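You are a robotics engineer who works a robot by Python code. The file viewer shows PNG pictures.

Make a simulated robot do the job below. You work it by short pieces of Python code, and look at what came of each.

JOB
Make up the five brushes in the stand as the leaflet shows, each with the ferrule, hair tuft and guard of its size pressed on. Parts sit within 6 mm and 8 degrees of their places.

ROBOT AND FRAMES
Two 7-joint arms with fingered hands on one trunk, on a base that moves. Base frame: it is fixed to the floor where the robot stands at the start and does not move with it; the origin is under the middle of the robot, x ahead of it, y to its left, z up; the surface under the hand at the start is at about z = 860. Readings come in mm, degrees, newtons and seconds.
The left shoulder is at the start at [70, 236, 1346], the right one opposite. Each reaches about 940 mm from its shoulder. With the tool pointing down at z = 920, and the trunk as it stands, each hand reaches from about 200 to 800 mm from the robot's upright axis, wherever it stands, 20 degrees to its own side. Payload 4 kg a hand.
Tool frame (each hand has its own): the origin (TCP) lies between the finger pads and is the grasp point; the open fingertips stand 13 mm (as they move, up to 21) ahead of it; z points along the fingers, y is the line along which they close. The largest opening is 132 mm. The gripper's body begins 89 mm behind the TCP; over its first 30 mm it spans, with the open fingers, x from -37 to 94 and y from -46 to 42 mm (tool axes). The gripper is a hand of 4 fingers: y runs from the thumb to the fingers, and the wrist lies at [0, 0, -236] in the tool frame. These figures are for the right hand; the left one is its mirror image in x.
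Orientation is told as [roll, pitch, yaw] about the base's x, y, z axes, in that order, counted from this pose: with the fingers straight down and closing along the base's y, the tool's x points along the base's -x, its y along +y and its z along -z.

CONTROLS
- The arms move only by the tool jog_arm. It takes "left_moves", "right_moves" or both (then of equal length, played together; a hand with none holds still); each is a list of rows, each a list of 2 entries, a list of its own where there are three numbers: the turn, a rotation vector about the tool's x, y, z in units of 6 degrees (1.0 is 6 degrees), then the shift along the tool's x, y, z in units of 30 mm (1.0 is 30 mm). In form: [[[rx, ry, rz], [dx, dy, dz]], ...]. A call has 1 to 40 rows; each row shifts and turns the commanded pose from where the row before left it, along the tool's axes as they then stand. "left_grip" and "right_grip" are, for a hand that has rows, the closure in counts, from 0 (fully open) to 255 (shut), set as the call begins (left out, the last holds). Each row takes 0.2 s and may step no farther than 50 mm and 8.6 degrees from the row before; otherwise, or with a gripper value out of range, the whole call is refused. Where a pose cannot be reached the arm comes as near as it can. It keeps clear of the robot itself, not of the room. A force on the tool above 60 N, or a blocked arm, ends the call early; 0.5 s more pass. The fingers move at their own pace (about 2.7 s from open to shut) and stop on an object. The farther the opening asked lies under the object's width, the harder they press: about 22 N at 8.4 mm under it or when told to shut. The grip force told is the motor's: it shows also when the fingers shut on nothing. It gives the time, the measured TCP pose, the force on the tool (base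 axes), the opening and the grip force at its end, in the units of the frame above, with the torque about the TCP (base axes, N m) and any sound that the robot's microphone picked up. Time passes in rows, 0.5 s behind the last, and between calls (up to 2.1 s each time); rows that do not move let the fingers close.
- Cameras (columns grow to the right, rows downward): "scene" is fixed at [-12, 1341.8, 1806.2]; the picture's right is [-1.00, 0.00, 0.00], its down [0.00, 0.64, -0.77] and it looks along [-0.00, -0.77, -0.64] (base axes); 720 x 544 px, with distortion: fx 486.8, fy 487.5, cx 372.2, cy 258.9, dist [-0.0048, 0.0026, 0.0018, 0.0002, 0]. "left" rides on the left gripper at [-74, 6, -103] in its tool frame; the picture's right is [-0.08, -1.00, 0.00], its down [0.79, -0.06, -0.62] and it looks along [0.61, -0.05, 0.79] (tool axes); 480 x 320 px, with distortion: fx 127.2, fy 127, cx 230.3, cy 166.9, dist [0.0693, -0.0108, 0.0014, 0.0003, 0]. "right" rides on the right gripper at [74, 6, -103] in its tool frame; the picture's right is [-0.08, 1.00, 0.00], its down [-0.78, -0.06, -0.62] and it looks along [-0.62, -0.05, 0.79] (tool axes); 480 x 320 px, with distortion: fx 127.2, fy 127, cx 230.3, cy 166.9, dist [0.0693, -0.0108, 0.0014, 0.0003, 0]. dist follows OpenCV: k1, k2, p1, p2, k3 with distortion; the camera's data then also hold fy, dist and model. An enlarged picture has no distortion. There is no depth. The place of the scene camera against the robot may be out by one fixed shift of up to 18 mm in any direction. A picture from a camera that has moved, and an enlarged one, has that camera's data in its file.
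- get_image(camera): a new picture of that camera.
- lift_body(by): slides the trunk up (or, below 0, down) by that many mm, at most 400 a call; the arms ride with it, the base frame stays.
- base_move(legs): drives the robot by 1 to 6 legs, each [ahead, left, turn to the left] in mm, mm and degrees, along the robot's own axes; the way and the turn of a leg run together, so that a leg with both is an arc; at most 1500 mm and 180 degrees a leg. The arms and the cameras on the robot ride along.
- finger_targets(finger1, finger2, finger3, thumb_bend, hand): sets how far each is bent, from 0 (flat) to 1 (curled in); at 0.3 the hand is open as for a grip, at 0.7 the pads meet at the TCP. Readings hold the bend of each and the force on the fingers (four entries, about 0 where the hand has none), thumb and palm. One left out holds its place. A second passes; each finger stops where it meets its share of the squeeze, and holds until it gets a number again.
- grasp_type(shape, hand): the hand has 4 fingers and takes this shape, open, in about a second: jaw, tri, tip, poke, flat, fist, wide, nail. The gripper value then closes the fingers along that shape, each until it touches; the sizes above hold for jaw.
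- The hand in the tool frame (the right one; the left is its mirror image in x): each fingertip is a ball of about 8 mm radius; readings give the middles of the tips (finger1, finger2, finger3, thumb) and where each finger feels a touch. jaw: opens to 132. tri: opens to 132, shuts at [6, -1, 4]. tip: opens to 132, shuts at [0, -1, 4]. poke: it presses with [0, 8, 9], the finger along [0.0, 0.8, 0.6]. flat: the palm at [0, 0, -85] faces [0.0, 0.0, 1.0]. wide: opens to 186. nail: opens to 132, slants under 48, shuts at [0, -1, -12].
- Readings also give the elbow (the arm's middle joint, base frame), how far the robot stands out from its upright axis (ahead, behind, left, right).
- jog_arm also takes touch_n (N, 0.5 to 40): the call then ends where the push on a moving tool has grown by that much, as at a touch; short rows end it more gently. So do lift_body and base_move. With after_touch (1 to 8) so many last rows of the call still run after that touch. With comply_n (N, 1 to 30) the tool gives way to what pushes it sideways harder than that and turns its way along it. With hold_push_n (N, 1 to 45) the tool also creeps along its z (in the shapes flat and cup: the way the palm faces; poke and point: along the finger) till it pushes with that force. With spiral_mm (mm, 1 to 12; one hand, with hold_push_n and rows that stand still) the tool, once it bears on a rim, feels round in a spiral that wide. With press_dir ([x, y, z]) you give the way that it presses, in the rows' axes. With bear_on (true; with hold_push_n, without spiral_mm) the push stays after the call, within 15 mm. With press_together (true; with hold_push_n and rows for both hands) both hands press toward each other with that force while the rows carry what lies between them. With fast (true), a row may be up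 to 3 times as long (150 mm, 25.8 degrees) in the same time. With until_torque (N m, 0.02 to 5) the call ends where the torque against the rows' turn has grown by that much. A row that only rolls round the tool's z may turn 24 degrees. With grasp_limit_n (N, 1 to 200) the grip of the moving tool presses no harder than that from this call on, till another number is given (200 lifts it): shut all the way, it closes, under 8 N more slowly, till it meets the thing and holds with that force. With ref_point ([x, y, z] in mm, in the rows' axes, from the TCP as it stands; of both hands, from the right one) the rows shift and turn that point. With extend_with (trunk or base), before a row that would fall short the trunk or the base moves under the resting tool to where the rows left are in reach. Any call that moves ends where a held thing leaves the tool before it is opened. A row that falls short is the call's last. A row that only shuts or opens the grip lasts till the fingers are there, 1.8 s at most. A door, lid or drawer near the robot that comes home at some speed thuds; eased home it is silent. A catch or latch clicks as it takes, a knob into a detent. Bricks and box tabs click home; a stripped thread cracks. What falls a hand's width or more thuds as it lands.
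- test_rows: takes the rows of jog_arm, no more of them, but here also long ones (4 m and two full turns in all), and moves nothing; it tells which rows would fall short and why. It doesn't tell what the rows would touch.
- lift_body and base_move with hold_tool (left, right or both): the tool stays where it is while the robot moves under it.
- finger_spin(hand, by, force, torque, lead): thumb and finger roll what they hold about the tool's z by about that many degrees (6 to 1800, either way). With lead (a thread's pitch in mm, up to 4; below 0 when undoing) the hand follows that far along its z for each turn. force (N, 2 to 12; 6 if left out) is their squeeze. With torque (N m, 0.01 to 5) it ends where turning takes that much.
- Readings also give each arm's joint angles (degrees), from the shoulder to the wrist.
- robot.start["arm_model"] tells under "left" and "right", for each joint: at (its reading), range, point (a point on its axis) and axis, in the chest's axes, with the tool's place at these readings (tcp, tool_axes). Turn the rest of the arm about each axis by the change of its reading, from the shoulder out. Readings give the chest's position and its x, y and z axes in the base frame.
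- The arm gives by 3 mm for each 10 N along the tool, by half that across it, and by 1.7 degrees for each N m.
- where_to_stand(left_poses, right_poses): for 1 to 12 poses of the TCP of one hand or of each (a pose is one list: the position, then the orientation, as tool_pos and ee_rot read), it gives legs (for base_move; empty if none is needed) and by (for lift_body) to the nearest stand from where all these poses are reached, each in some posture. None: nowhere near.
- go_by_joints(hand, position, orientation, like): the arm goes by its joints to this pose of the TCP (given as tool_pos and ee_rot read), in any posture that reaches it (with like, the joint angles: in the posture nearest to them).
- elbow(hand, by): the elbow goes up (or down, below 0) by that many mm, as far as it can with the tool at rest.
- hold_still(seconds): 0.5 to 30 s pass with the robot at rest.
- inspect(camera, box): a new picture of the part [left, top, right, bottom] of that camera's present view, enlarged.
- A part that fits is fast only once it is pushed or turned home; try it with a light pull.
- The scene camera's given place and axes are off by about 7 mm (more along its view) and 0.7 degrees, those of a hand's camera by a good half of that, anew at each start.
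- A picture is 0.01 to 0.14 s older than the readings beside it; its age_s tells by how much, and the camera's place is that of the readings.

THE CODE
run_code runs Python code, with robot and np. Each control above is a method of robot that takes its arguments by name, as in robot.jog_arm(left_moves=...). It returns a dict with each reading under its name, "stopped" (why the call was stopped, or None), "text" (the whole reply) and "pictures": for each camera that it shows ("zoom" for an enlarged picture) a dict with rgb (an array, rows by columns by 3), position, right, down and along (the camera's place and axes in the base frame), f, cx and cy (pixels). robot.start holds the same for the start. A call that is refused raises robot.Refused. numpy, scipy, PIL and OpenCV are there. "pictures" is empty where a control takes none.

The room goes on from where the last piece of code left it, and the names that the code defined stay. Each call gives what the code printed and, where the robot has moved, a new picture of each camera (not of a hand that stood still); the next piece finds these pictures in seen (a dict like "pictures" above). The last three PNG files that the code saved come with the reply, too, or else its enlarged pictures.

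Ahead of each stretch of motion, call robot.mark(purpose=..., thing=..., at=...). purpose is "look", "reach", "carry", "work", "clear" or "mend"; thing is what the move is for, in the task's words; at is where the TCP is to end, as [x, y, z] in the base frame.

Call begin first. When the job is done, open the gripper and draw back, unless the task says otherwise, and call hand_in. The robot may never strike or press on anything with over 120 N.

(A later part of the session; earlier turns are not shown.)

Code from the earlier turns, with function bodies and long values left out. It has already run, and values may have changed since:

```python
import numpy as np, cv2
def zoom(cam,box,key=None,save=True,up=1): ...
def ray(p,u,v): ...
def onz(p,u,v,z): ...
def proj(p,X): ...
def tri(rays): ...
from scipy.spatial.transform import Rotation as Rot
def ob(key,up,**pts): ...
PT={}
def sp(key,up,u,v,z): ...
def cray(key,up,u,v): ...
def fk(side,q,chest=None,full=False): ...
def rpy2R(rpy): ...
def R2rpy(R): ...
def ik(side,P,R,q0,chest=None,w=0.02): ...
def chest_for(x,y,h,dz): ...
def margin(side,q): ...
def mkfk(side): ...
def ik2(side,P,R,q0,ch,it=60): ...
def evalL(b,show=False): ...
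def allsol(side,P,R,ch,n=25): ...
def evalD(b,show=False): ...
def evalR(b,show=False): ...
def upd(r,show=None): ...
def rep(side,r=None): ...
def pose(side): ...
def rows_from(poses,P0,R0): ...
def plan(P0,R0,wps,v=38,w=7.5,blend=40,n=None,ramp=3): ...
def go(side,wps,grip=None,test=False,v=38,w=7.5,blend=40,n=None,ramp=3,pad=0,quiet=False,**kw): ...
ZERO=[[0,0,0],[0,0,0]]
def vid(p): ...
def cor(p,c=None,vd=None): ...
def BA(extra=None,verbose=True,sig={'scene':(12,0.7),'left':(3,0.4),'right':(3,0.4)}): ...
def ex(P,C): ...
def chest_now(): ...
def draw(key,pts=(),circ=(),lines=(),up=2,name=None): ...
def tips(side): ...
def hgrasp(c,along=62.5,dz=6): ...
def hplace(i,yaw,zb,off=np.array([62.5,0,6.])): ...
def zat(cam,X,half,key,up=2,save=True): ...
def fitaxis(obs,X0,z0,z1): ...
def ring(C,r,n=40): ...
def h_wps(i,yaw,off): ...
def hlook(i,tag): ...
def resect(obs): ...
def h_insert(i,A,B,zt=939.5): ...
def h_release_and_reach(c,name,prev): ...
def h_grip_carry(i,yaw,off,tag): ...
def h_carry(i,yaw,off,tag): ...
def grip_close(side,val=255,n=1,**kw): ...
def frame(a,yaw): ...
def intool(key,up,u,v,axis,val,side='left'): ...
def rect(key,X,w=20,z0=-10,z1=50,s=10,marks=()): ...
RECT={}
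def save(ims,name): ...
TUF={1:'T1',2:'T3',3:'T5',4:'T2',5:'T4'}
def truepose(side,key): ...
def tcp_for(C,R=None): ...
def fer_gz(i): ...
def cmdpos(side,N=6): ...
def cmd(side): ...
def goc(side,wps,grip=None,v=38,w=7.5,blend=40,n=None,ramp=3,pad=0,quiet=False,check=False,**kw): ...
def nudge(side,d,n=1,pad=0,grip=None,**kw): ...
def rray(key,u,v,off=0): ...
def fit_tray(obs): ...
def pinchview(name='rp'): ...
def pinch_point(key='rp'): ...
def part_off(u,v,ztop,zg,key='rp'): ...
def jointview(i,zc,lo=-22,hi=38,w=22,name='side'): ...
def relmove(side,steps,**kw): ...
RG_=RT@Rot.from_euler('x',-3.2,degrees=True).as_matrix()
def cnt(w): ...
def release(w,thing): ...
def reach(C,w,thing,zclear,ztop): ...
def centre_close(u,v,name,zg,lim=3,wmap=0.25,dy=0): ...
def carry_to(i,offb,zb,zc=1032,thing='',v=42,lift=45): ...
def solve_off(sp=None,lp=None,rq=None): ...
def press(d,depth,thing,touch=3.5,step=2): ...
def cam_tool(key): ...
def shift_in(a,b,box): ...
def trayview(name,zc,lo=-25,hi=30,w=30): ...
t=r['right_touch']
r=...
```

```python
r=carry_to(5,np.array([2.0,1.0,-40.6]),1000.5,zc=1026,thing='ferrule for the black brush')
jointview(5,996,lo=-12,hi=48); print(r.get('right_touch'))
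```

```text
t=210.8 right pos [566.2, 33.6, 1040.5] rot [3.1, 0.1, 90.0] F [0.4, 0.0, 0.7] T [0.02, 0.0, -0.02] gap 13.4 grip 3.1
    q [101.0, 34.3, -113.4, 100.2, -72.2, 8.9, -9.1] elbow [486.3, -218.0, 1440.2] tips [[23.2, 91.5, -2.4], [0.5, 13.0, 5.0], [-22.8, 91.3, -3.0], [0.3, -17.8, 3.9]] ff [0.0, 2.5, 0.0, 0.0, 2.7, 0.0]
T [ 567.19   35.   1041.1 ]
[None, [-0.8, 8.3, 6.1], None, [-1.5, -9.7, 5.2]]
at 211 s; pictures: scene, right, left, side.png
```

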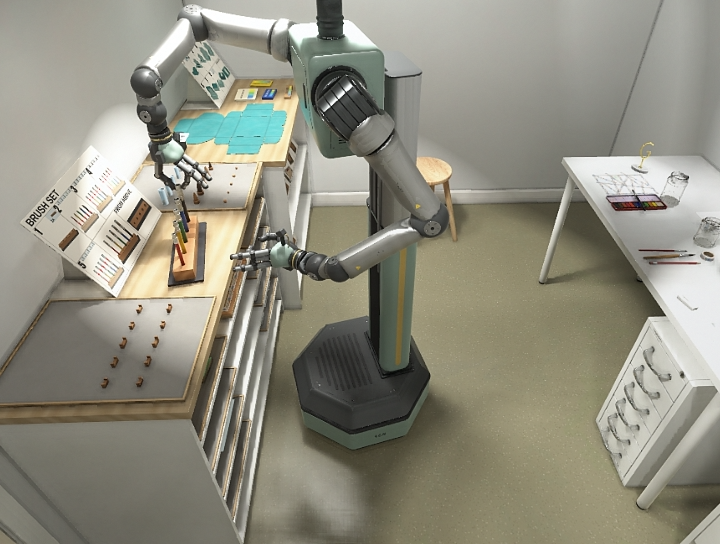

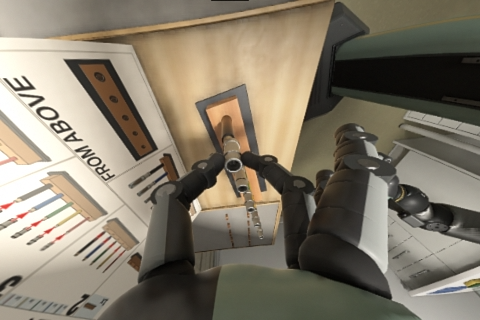

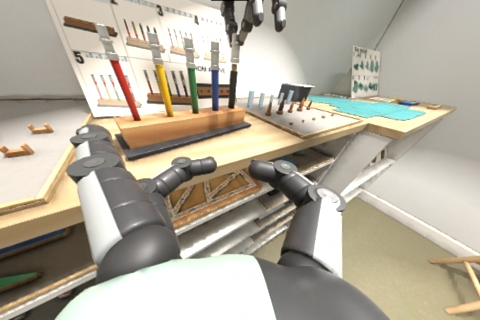

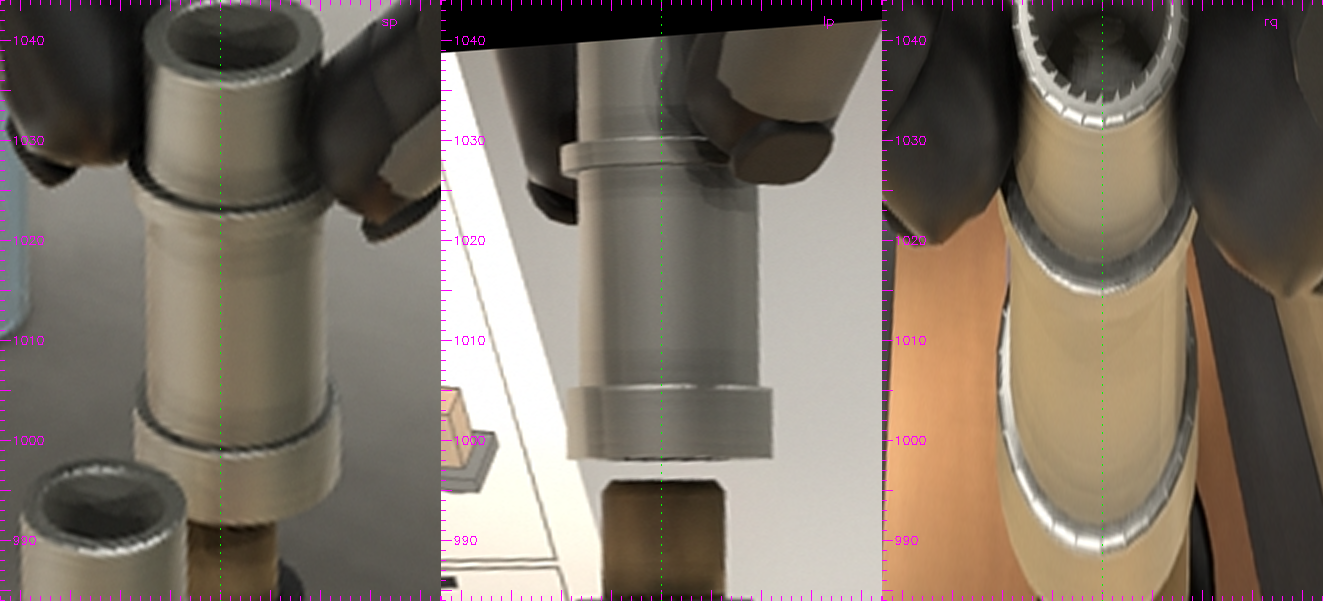

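```python
d=solve_off(21.5,6.5);r=press(d,15,'ferrule for the black brush',touch=6); jointview(5,990,lo=-15,hi=42)
```

```text
part off by [-2.74  0.87] res [ 0. -0.]
STOPPED: stopped in row 11 (right hand): the force on the tool changed by as much as was asked; the commanded pose now lies on the row's line, as far along as the tool got
t=213.6 right pos [569.4, 34.3, 1025.4] rot [3.1, 0.1, 90.0] F [0.0, 0.6, 1.4] T [0.02, 0.01, 0.0] gap 13.5 grip 3.3
    q [99.4, 33.9, -113.9, 98.6, -71.1, 7.8, -10.3] elbow [490.0, -214.3, 1430.8] tips [[23.2, 91.5, -2.4], [0.5, 13.0, 5.0], [-22.8, 91.3, -3.0], [0.3, -17.8, 3.9]] ff [0.0, 2.5, 0.0, 0.0, 2.6, 0.0]
    touch [None, [-1.4, 8.2, 6.7], None, [-2.1, -9.8, 6.4]] meanF None ['heard: snap']
[ 570.23   34.55 1025.84]
at 214 s; pictures: scene, right, side.png
```

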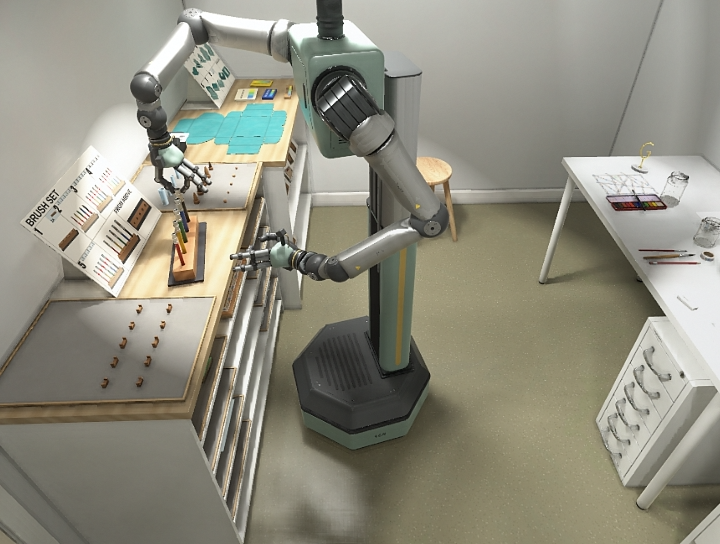

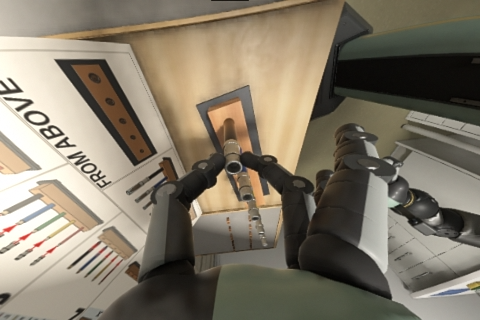

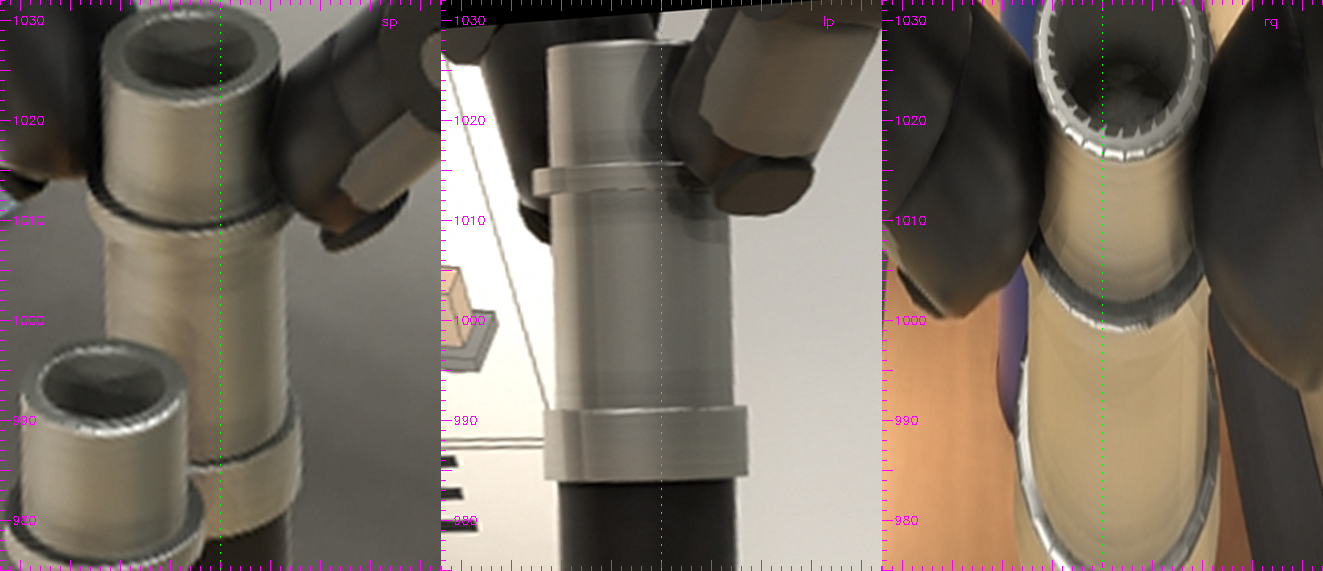

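```python
ims=[]
for i in (1,2,3):
    X=PT['K%d'%i].copy();X[2]=1000
    zat('left',X,55,'lp',save=False);ims.append(rect('lp',X,20,-25,28))
save(ims,'side')
ims=[]
for i in range(1,6):
    X=PT[TUF[i]].copy();X[2]=890
    zat('scene',X,55,'sp',save=False);ims.append(rect('sp',X,14,-28,32))
save(ims,'tufts')
print(cmd('left'),robot.start['arm_model']['left'] if 0 else [j['range'] for j in robot.start['arm_model']['left']['joints']] if 'joints' in robot.start['arm_model']['left'] else robot.start['arm_model']['left'])
```

```text
(array([328.2 , 174.18, 922.18]), array([[ 0.  ,  0.5 ,  0.87],
       [-0.  ,  0.87, -0.5 ],
       [-1.  , -0.  ,  0.  ]])) {'at': [121.51, 38.13, -97.45, 132.08, -82.25, 26.33, -85.77], 'range': [[-66.0, 170.0], [-23.0, 147.0], [-147.0, 147.0], [2.0, 144.0], [-84.0, 84.0], [-115.0, 115.0], [-172.0, 172.0]], 'point': [[65.6, 162.3, 0.5], [65.6, 235.5, 0.5], [135.3, 299.9, 43.6], [316.5, 425.6, 150.7], [341.3, 145.4, 131.1], [376.4, 142.8, 60.9], [376.7, 142.8, 5.9]], 'axis': [[0.0, -1.0, 0.0], [-0.5254, 0.0, 0.8509], [-0.6693, -0.6175, -0.4133], [0.4528, 0.102, -0.8857], [-0.8915, 0.0645, -0.4484], [0.0723, 0.9974, -0.0003], [-0.0054, 0.0007, 1.0]], 'slides': [False, False, False, False, False, False, False], 'tcp': [377.7, 142.7, -175.4], 'tool_axes': [[-1.0, -0.0015, -0.0054], [-0.0015, 1.0, -0.0007], [0.0054, -0.0007, -1.0]]}
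at 214 s; pictures: scene, side.png, tufts.png
```

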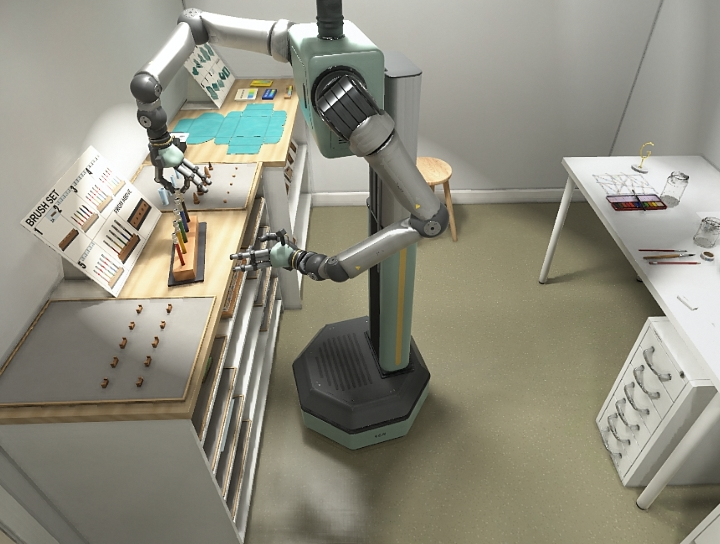

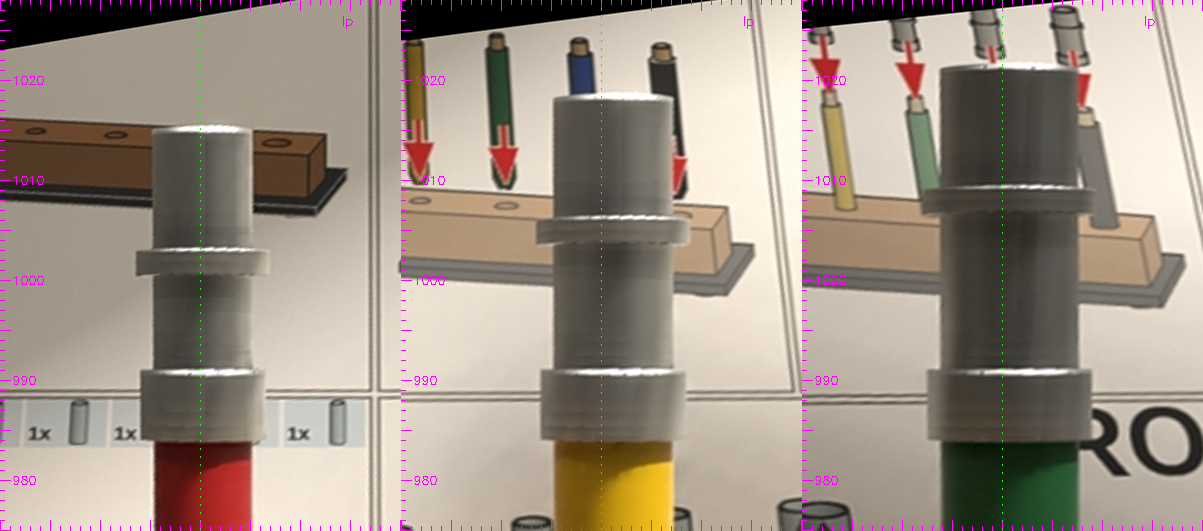

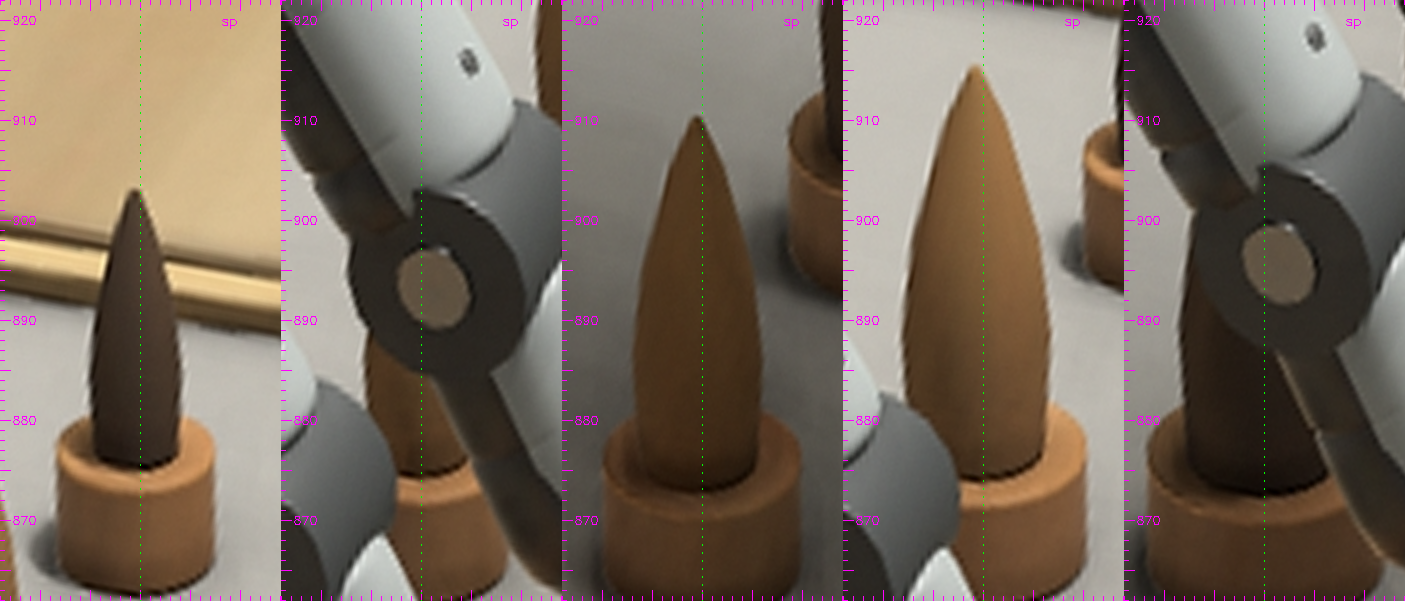

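```python
TG={1:886.3,2:888.0,3:889.2,4:891.0,5:892.2}   # pinch heights, a little above the widest place
def reach_rows(C,zclear,ztop,yturn=-30):
    Pc,R=cmd('right');T=tcp_for(C);za=ztop+30
    wps=[(np.array([Pc[0],Pc[1],zclear]),RG_),(np.array([(Pc[0]+T[0])/2,min(yturn,Pc[1]-60),zclear]),RG_),(np.array([T[0],T[1],za]),RG_),(T,RG_)]
    return rows_from(plan(Pc,R,wps,42,7.5,[16,70,16],None,4),Pc,R)+[ZERO]*2,T
C=PT['T1'].copy();C[2]=TG[1];C[0]+=0.4
rows,T=reach_rows(C,1052,916)
Pl,Rl=cmd('left');cam=np.array([-74,6,-103.]);Rn=Rl@Rot.from_rotvec([0,np.radians(-12),0]).as_matrix();Pn=Pl+Rl@cam-Rn@cam+[0,0,8]
lrows=rows_from(plan(Pl,Rl,[(Pn,Rn)],n=8),Pl,Rl);lrows=[ZERO]*3+lrows;lrows+=[ZERO]*(len(rows)-len(lrows))
t=robot.test_rows(left_moves=lrows,right_moves=rows)['text'];print(t,Pn,len(rows))
if 'every row' in t:
    release(30,'ferrule for the black brush')
    robot.mark(purpose='reach',thing='hair tuft for the red brush',at=T.tolist())
    r=upd(robot.jog_arm(left_moves=lrows,right_moves=rows,right_grip=cnt(24)),'right');rep('left',r)
    pinchview();trayview('T1',890);print(T,cmd('right')[0])
```

```text
every row is in reach
left fingertips at the last pose, as now bent (base frame): [[376.0, 265.0, 973.0], [342.0, 192.0, 951.0], [384.0, 260.0, 928.0], [317.0, 153.0, 950.0]]
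right fingertips at the last pose, as now bent (base frame): [[511.0, -398.0, 899.0], [587.0, -375.0, 886.0], [511.0, -352.0, 899.0], [618.0, -375.0, 886.0]] [339.6  167.76 953.24] 17
t=219.4 right pos [601.8, -374.8, 891.3] rot [3.1, 0.1, 89.9] F [0.7, -0.6, -0.1] T [0.03, 0.01, 0.02] gap 23.7 grip 0.0
    q [85.5, 68.3, -123.1, 72.1, -56.6, 10.2, -67.3] elbow [382.8, -393.8, 1365.9] tips [[22.9, 101.1, -10.4], [-0.4, 20.6, 4.8], [-23.1, 100.0, -10.2], [-0.6, -22.2, 2.7]] ff [0.0, 0.0, 0.1, 0.0, 0.0, 0.0]
t=219.4 left pos [338.4, 166.8, 953.6] rot [-179.3, -77.9, 149.5] F [0.3, 0.3, 0.6] T [0.02, 0.02, -0.01] gap 27.8 grip 0.0
    q [-34.1, 9.7, -11.7, 97.5, -37.5, 36.1, 74.4] elbow [-152.2, 322.0, 1095.8] tips [[-23.1, 101.8, -11.4], [-0.1, 22.1, -10.3], [22.8, 102.2, -12.0], [-0.3, -23.4, -12.6]] ff [0.0, 0.1, 0.0, 0.1, 0.0, 0.0]
[ 601.42 -374.63  890.68] [ 601.5  -375.77  890.66]
at 219 s; pictures: scene, right, left, rp.png, side.png
```

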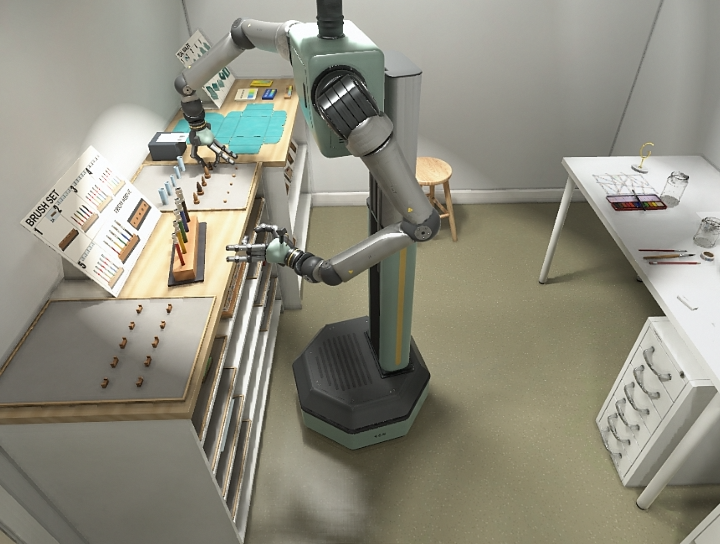

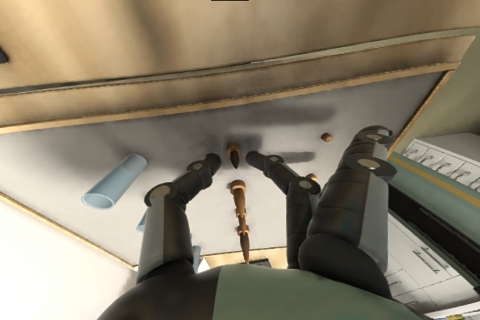

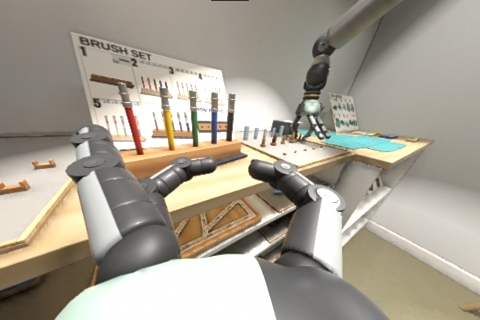

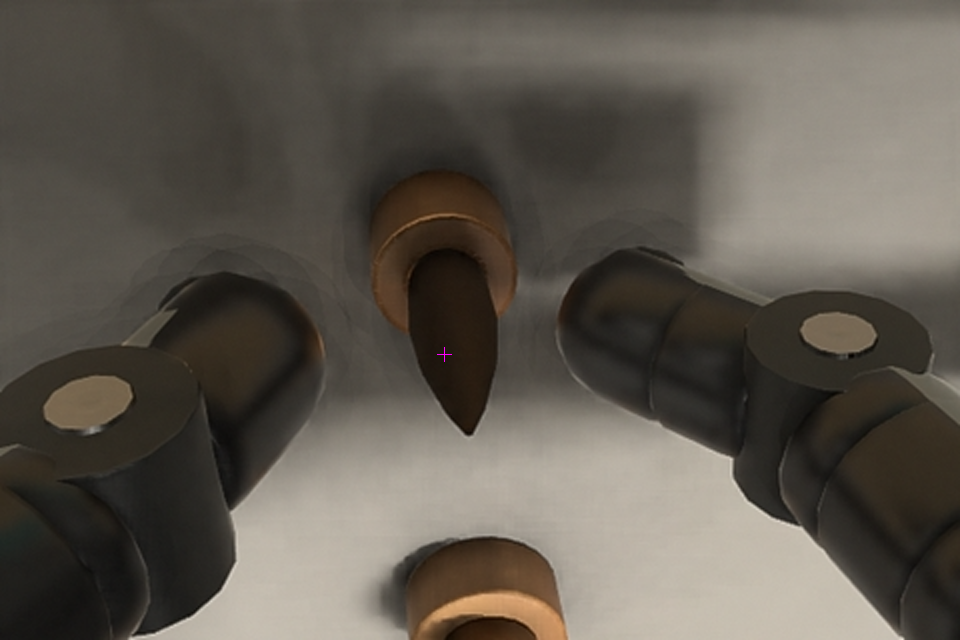

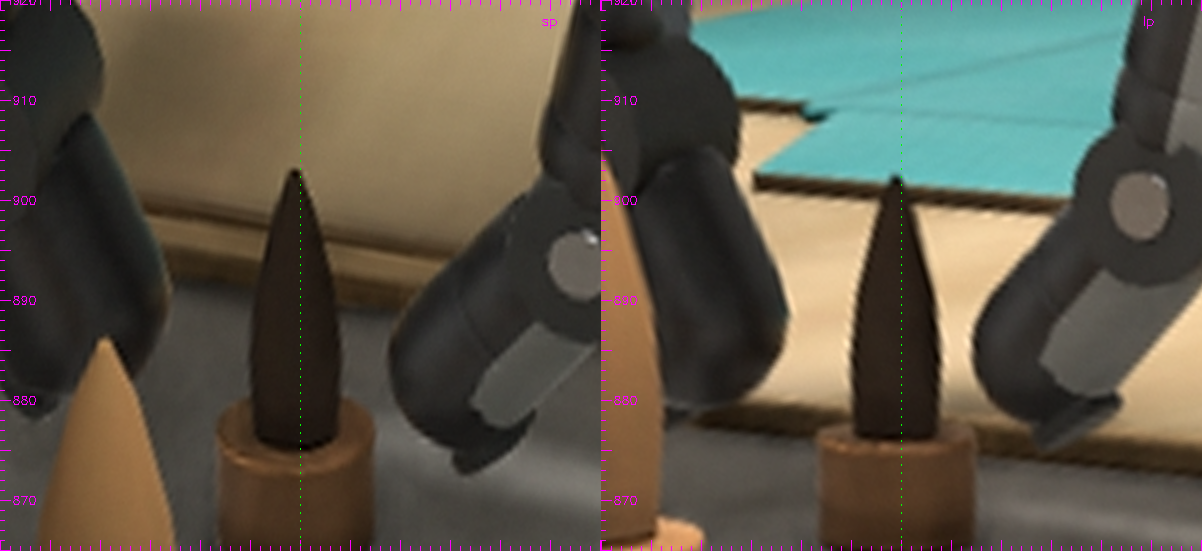

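```python
d=part_off(468,434,903.0,886.3);print(RECT['sp'][1],RECT['lp'][1]); d2=part_off(444,274,877,886.3)
```

```text
offset [-1.11 -2.39 -0.17] cmd-read [-0.3  -0.97 -0.64] | by map None
[-0.94 -0.34  0.  ] [-0.86 -0.51  0.  ]
offset [-1.   -3.82 -0.17] cmd-read [-0.3  -0.97 -0.64] | by map None
at 219 s; pictures: scene
```

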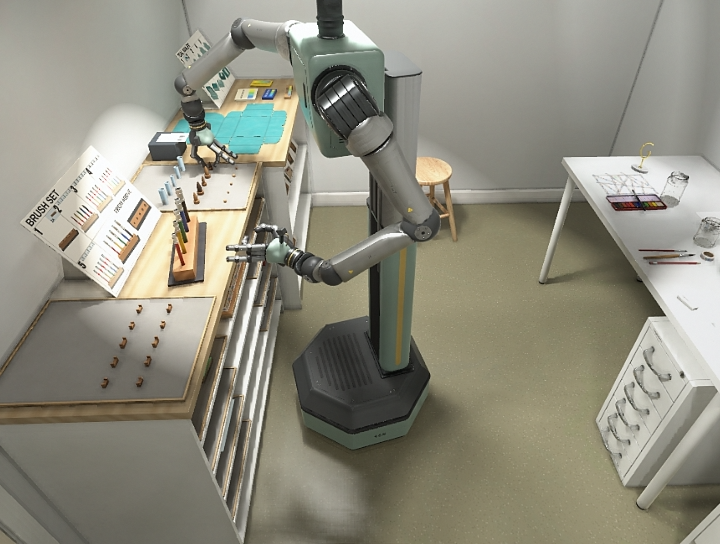

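```python
r=nudge('right',[-1.0,-2.2,0.3],n=1,pad=2,grip=cnt(14))
pinchview();trayview('T1',890);print(cmd('right')[0])
```

```text
t=220.5 right pos [601.4, -375.8, 893.6] rot [3.1, 0.1, 89.9] F [0.4, -0.7, -0.4] T [0.02, -0.01, -0.03] gap 14.9 grip 0.1
    q [85.7, 68.7, -123.1, 72.2, -56.7, 10.2, -67.6] elbow [381.6, -394.4, 1366.2] tips [[22.4, 98.9, -8.5], [0.3, 11.6, 3.3], [-23.6, 98.4, -8.7], [-0.1, -15.8, 1.9]] ff [0.0, 0.1, 0.0, 0.0, 0.0, 0.0]
    touch None
[ 599.73 -377.72  891.21]
at 221 s; pictures: scene, right, rp.png, side.png
```

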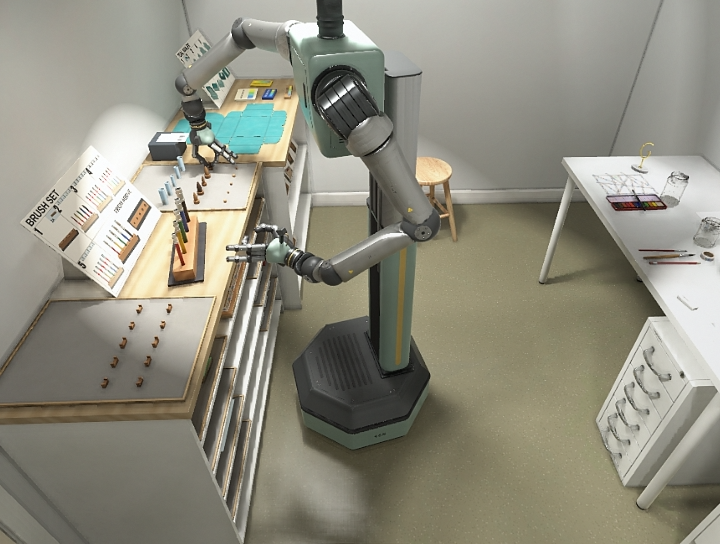

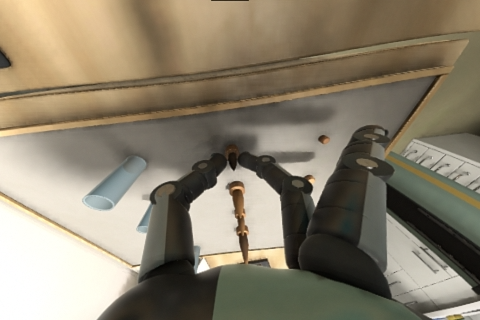

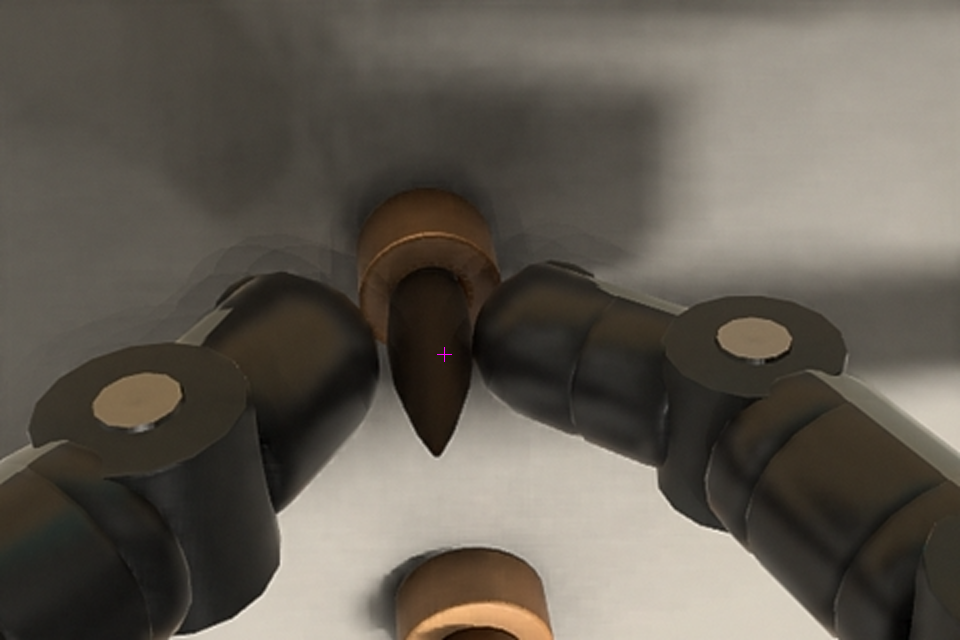

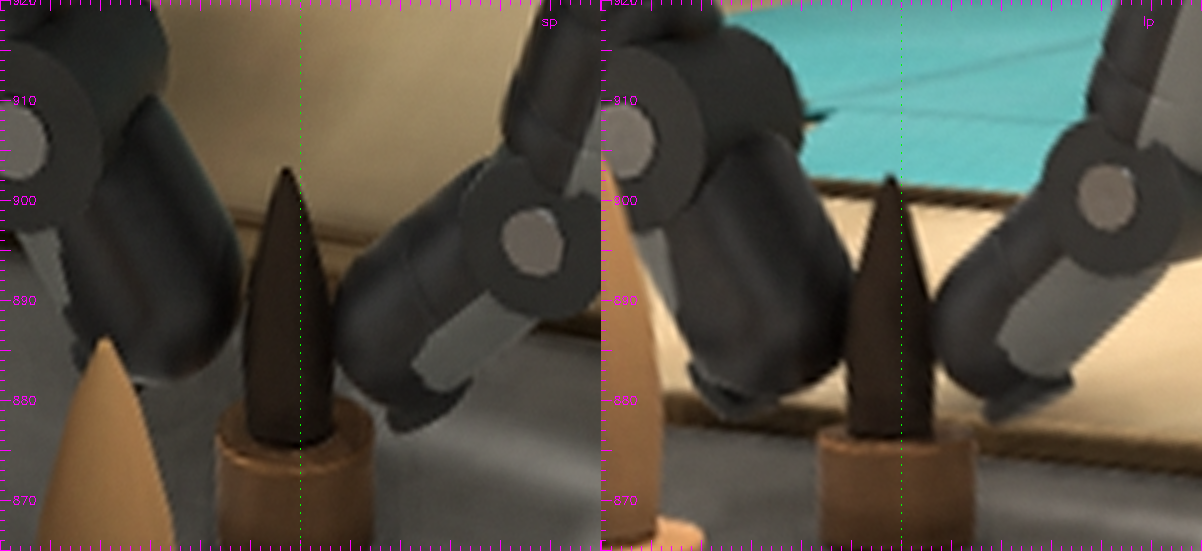

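```python
r=nudge('right',[-0.3,0,-0.5],n=1,pad=3,grip=255,grasp_limit_n=3)
if min(r['right_finger forces'][1],r['right_finger forces'][4])<1.5: r=upd(robot.hold_still(seconds=0.6),'right')
pinchview();trayview('T1',890);print(cmd('right')[0])
```

```text
t=222.2 right pos [601.4, -375.8, 893.6] rot [3.1, 0.1, 89.9] F [0.8, -0.2, 0.7] T [0.01, 0.02, 0.0] gap 4.6 grip 3.4
    q [85.7, 68.7, -123.1, 72.2, -56.7, 10.2, -67.6] elbow [381.6, -394.4, 1366.2] tips [[23.4, 97.2, -7.0], [-0.3, 9.4, 4.8], [-22.4, 92.9, -3.9], [0.1, -13.0, 4.4]] ff [0.0, 2.9, 0.1, 0.1, 3.0, 0.0]
    touch [None, [-1.5, 3.9, 5.4], None, [-1.1, -5.0, 4.3]]
[ 600.28 -377.26  890.55]
at 222 s; pictures: scene, right, rp.png, side.png
```

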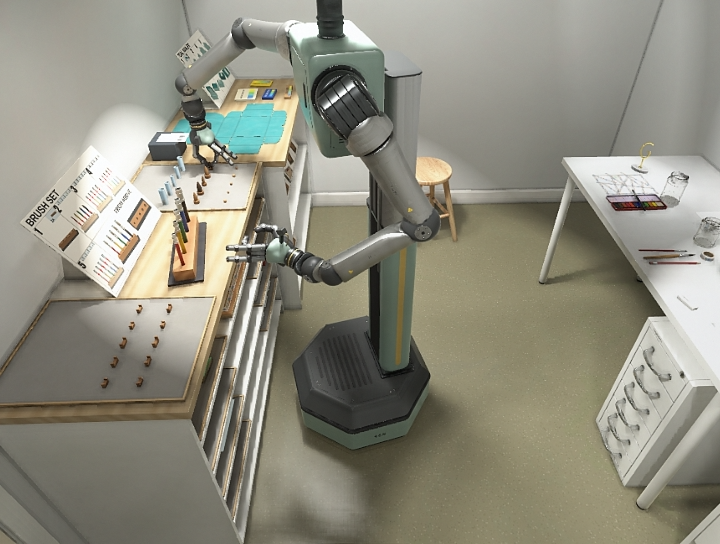

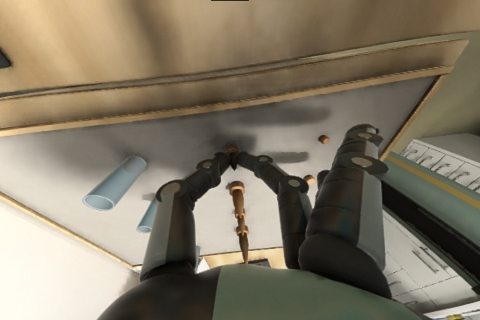

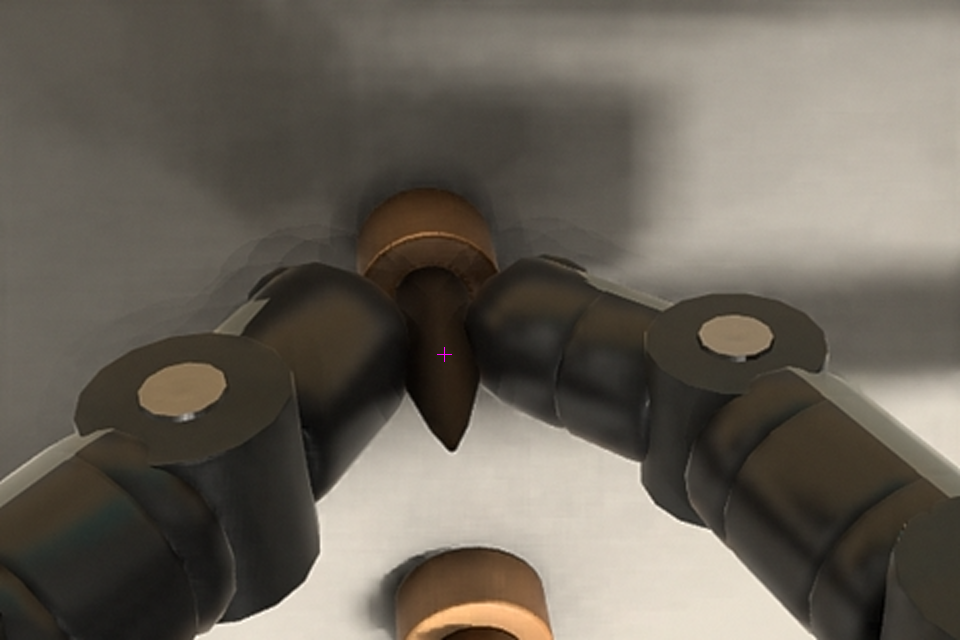

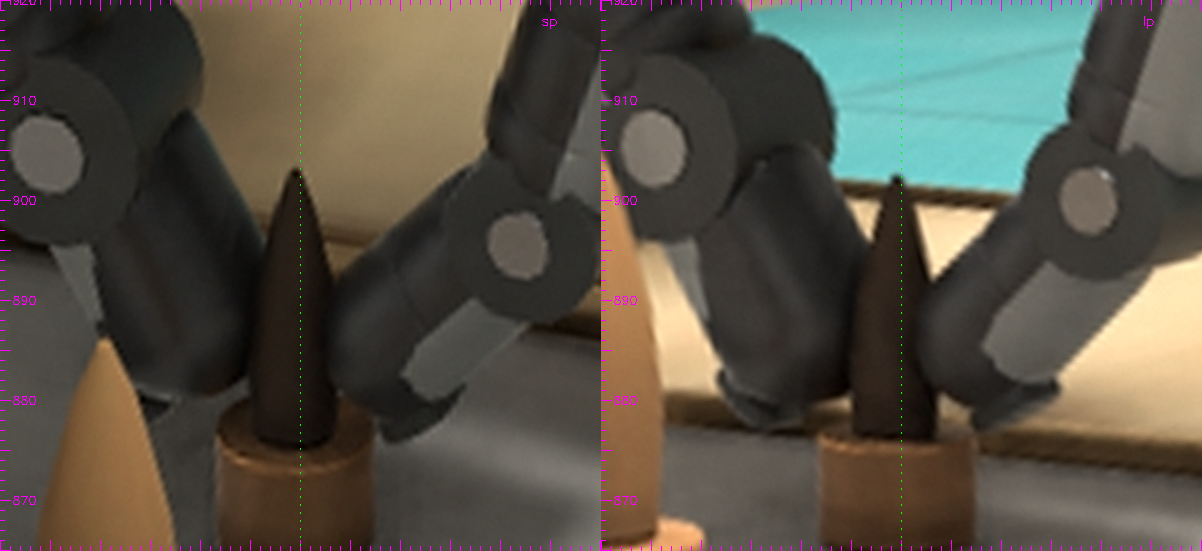

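```python
FT={i:984+28+3*i for i in range(1,6)}
def carry2(i,offb,zb,zlow,thing,lift=45,v=42,dxy=(0,0)):
    Pc,R=cmd('right');K=PT['K%d'%i];T=np.array([K[0]+dxy[0],K[1]+dxy[1],zb])-offb;zt=zlow-offb[2]
    mid=np.array([(Pc[0]+T[0])/2,min(Pc[1]+200,-50),zt])
    wps=[(Pc+[0,0,lift],RG_),(mid,RG_),(np.array([T[0]+2,T[1]-16,max(zt,T[2]+10)]),RG_),(T,RG_)]
    robot.mark(purpose='carry',thing=thing,at=T.tolist())
    r=goc('right',wps,v=v,blend=[20,60,18],ramp=4,check=True,pad=2);print('T',T,'touch',r.get('right_touch'));return r
r=carry2(1,np.array([1.8,1.0,-24.0]),1020.5,1042,'hair tuft for the red brush')
jointview(1,1015,lo=-15,hi=45)
```

```text
t=227.7 right pos [519.7, 250.2, 1046.2] rot [3.4, -0.1, 89.9] F [-0.8, 0.8, 0.3] T [0.03, 0.01, -0.01] gap 4.1 grip 3.0
    q [99.7, 1.2, -111.9, 78.6, -70.1, 16.9, 3.9] elbow [475.6, -22.4, 1440.5] tips [[23.4, 97.2, -7.0], [-0.3, 9.4, 4.8], [-23.9, 91.0, -3.9], [0.1, -11.5, 4.8]] ff [0.0, 2.6, 0.0, 0.1, 2.7, 0.0]
T [ 518.57  252.28 1044.5 ] touch [None, [-0.3, 4.1, 4.7], None, [-1.1, -5.2, 6.1]]
at 228 s; pictures: scene, right, side.png
```

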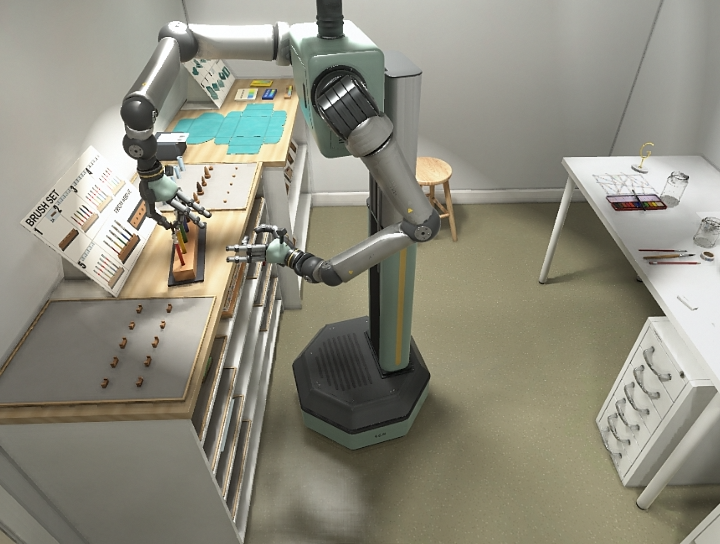

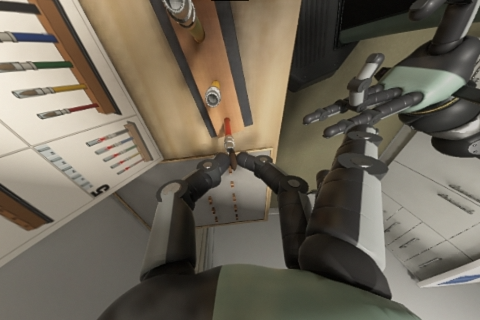

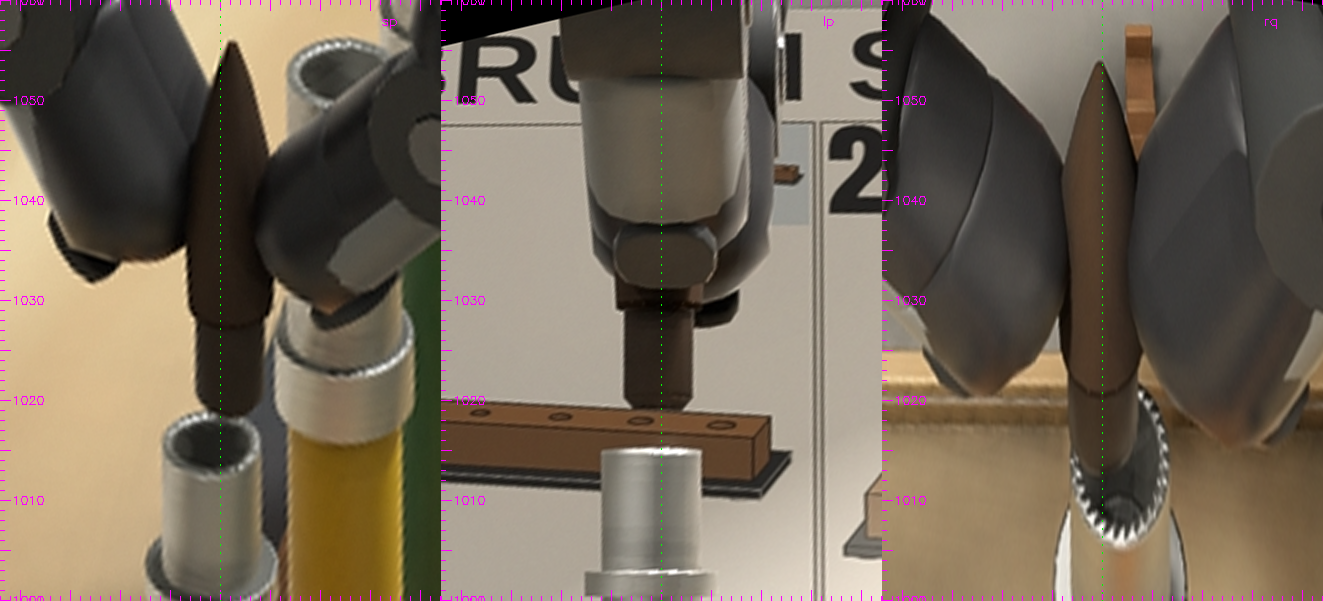

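```python
d=solve_off(18,6.5,-17)
robot.mark(purpose='carry',thing='hair tuft for the red brush',at=(cmd('right')[0]+d+[0,0,-2.5]).tolist())
r=relmove('right',[d+[0,0,-2.5],[0,0,0]]);jointview(1,1015,lo=-15,hi=45)
```

```text
part off by [-1.66 -0.76] res [ 0.02 -0.01  0.02]
t=228.2 right pos [521.3, 251.9, 1042.3] rot [3.4, -0.1, 89.9] F [-0.3, -0.4, 0.3] T [-0.02, 0.02, -0.02] gap 4.1 grip 2.8
    q [99.3, 0.8, -112.1, 77.9, -69.9, 16.8, 3.6] elbow [476.5, -16.9, 1438.0] tips [[23.4, 97.2, -7.0], [-0.3, 9.4, 4.8], [-23.9, 91.0, -3.9], [0.1, -11.5, 4.8]] ff [0.0, 2.7, 0.0, 0.0, 2.7, 0.0]
    touch [None, [-1.3, 3.8, 4.9], None, [-0.7, -5.0, 4.5]] meanF None []
at 228 s; pictures: scene, right, side.png
```

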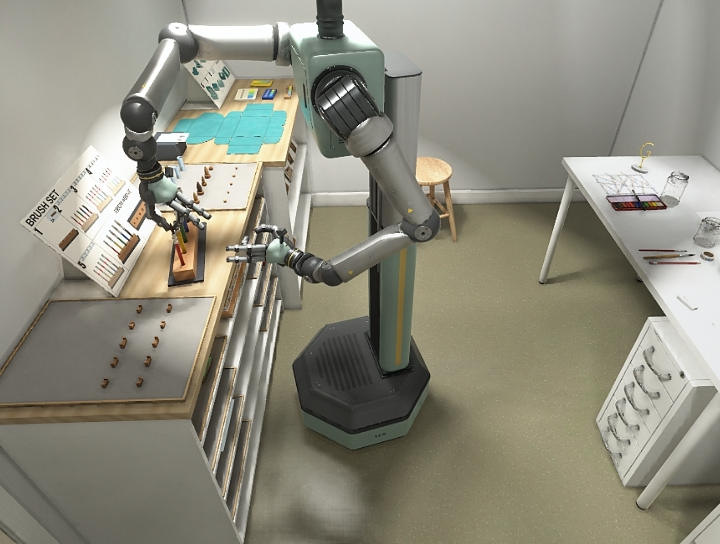

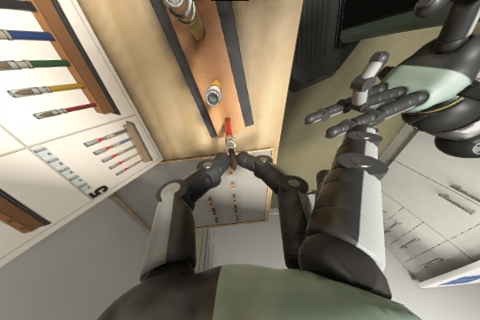

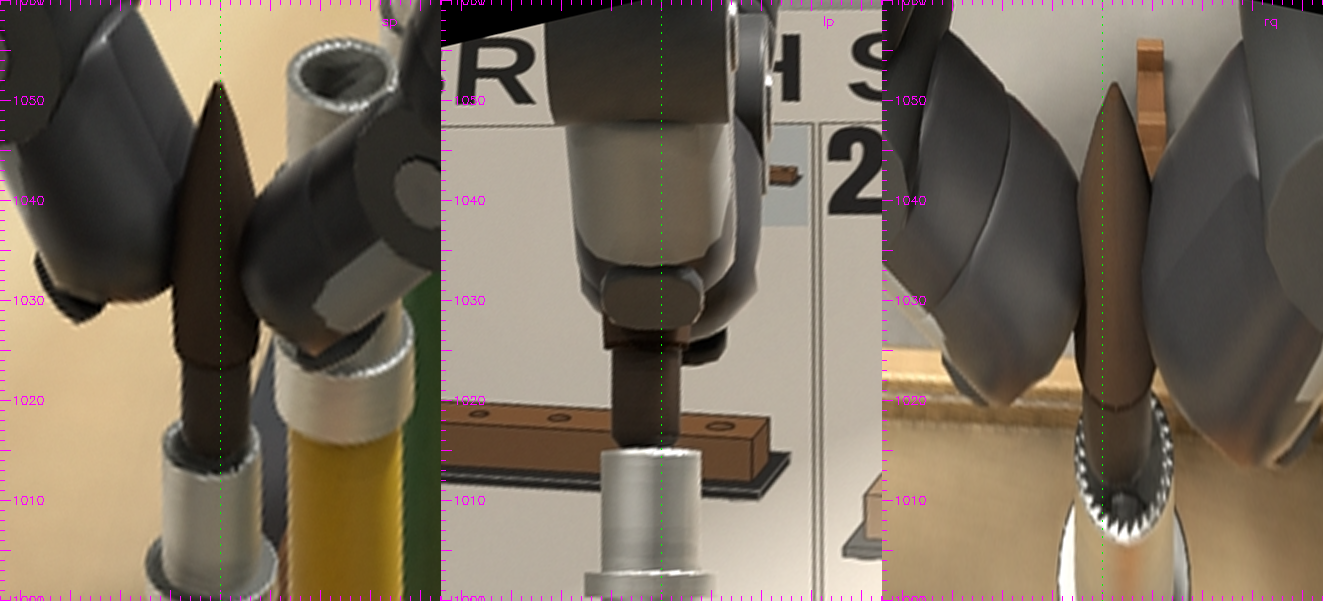

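```python
d=solve_off(4,-5.5,-7.5);r=press(d*0.8,8,'hair tuft for the red brush',touch=4,step=1.5);jointview(1,1015,lo=-15,hi=45)
```

```text
part off by [-0.74  0.51] res [ 0.04 -0.02  0.04]
t=230.7 right pos [521.5, 255.1, 1030.9] rot [3.4, -0.1, 89.8] F [1.0, 0.0, 2.6] T [-0.04, -0.01, 0.01] gap 4.1 grip 3.5
    q [98.1, 0.2, -112.8, 76.5, -69.2, 16.3, 3.0] elbow [473.6, -14.3, 1434.0] tips [[23.4, 97.2, -7.0], [-0.3, 9.4, 4.8], [-23.9, 91.0, -3.9], [0.1, -11.5, 4.8]] ff [0.0, 3.4, 0.0, 0.0, 3.3, 0.1]
    touch [None, [-1.0, 3.9, 5.9], None, [-0.9, -5.8, 4.6]] meanF None ['heard: snap']
[ 521.05  252.23 1029.67]
at 231 s; pictures: scene, right, side.png
```

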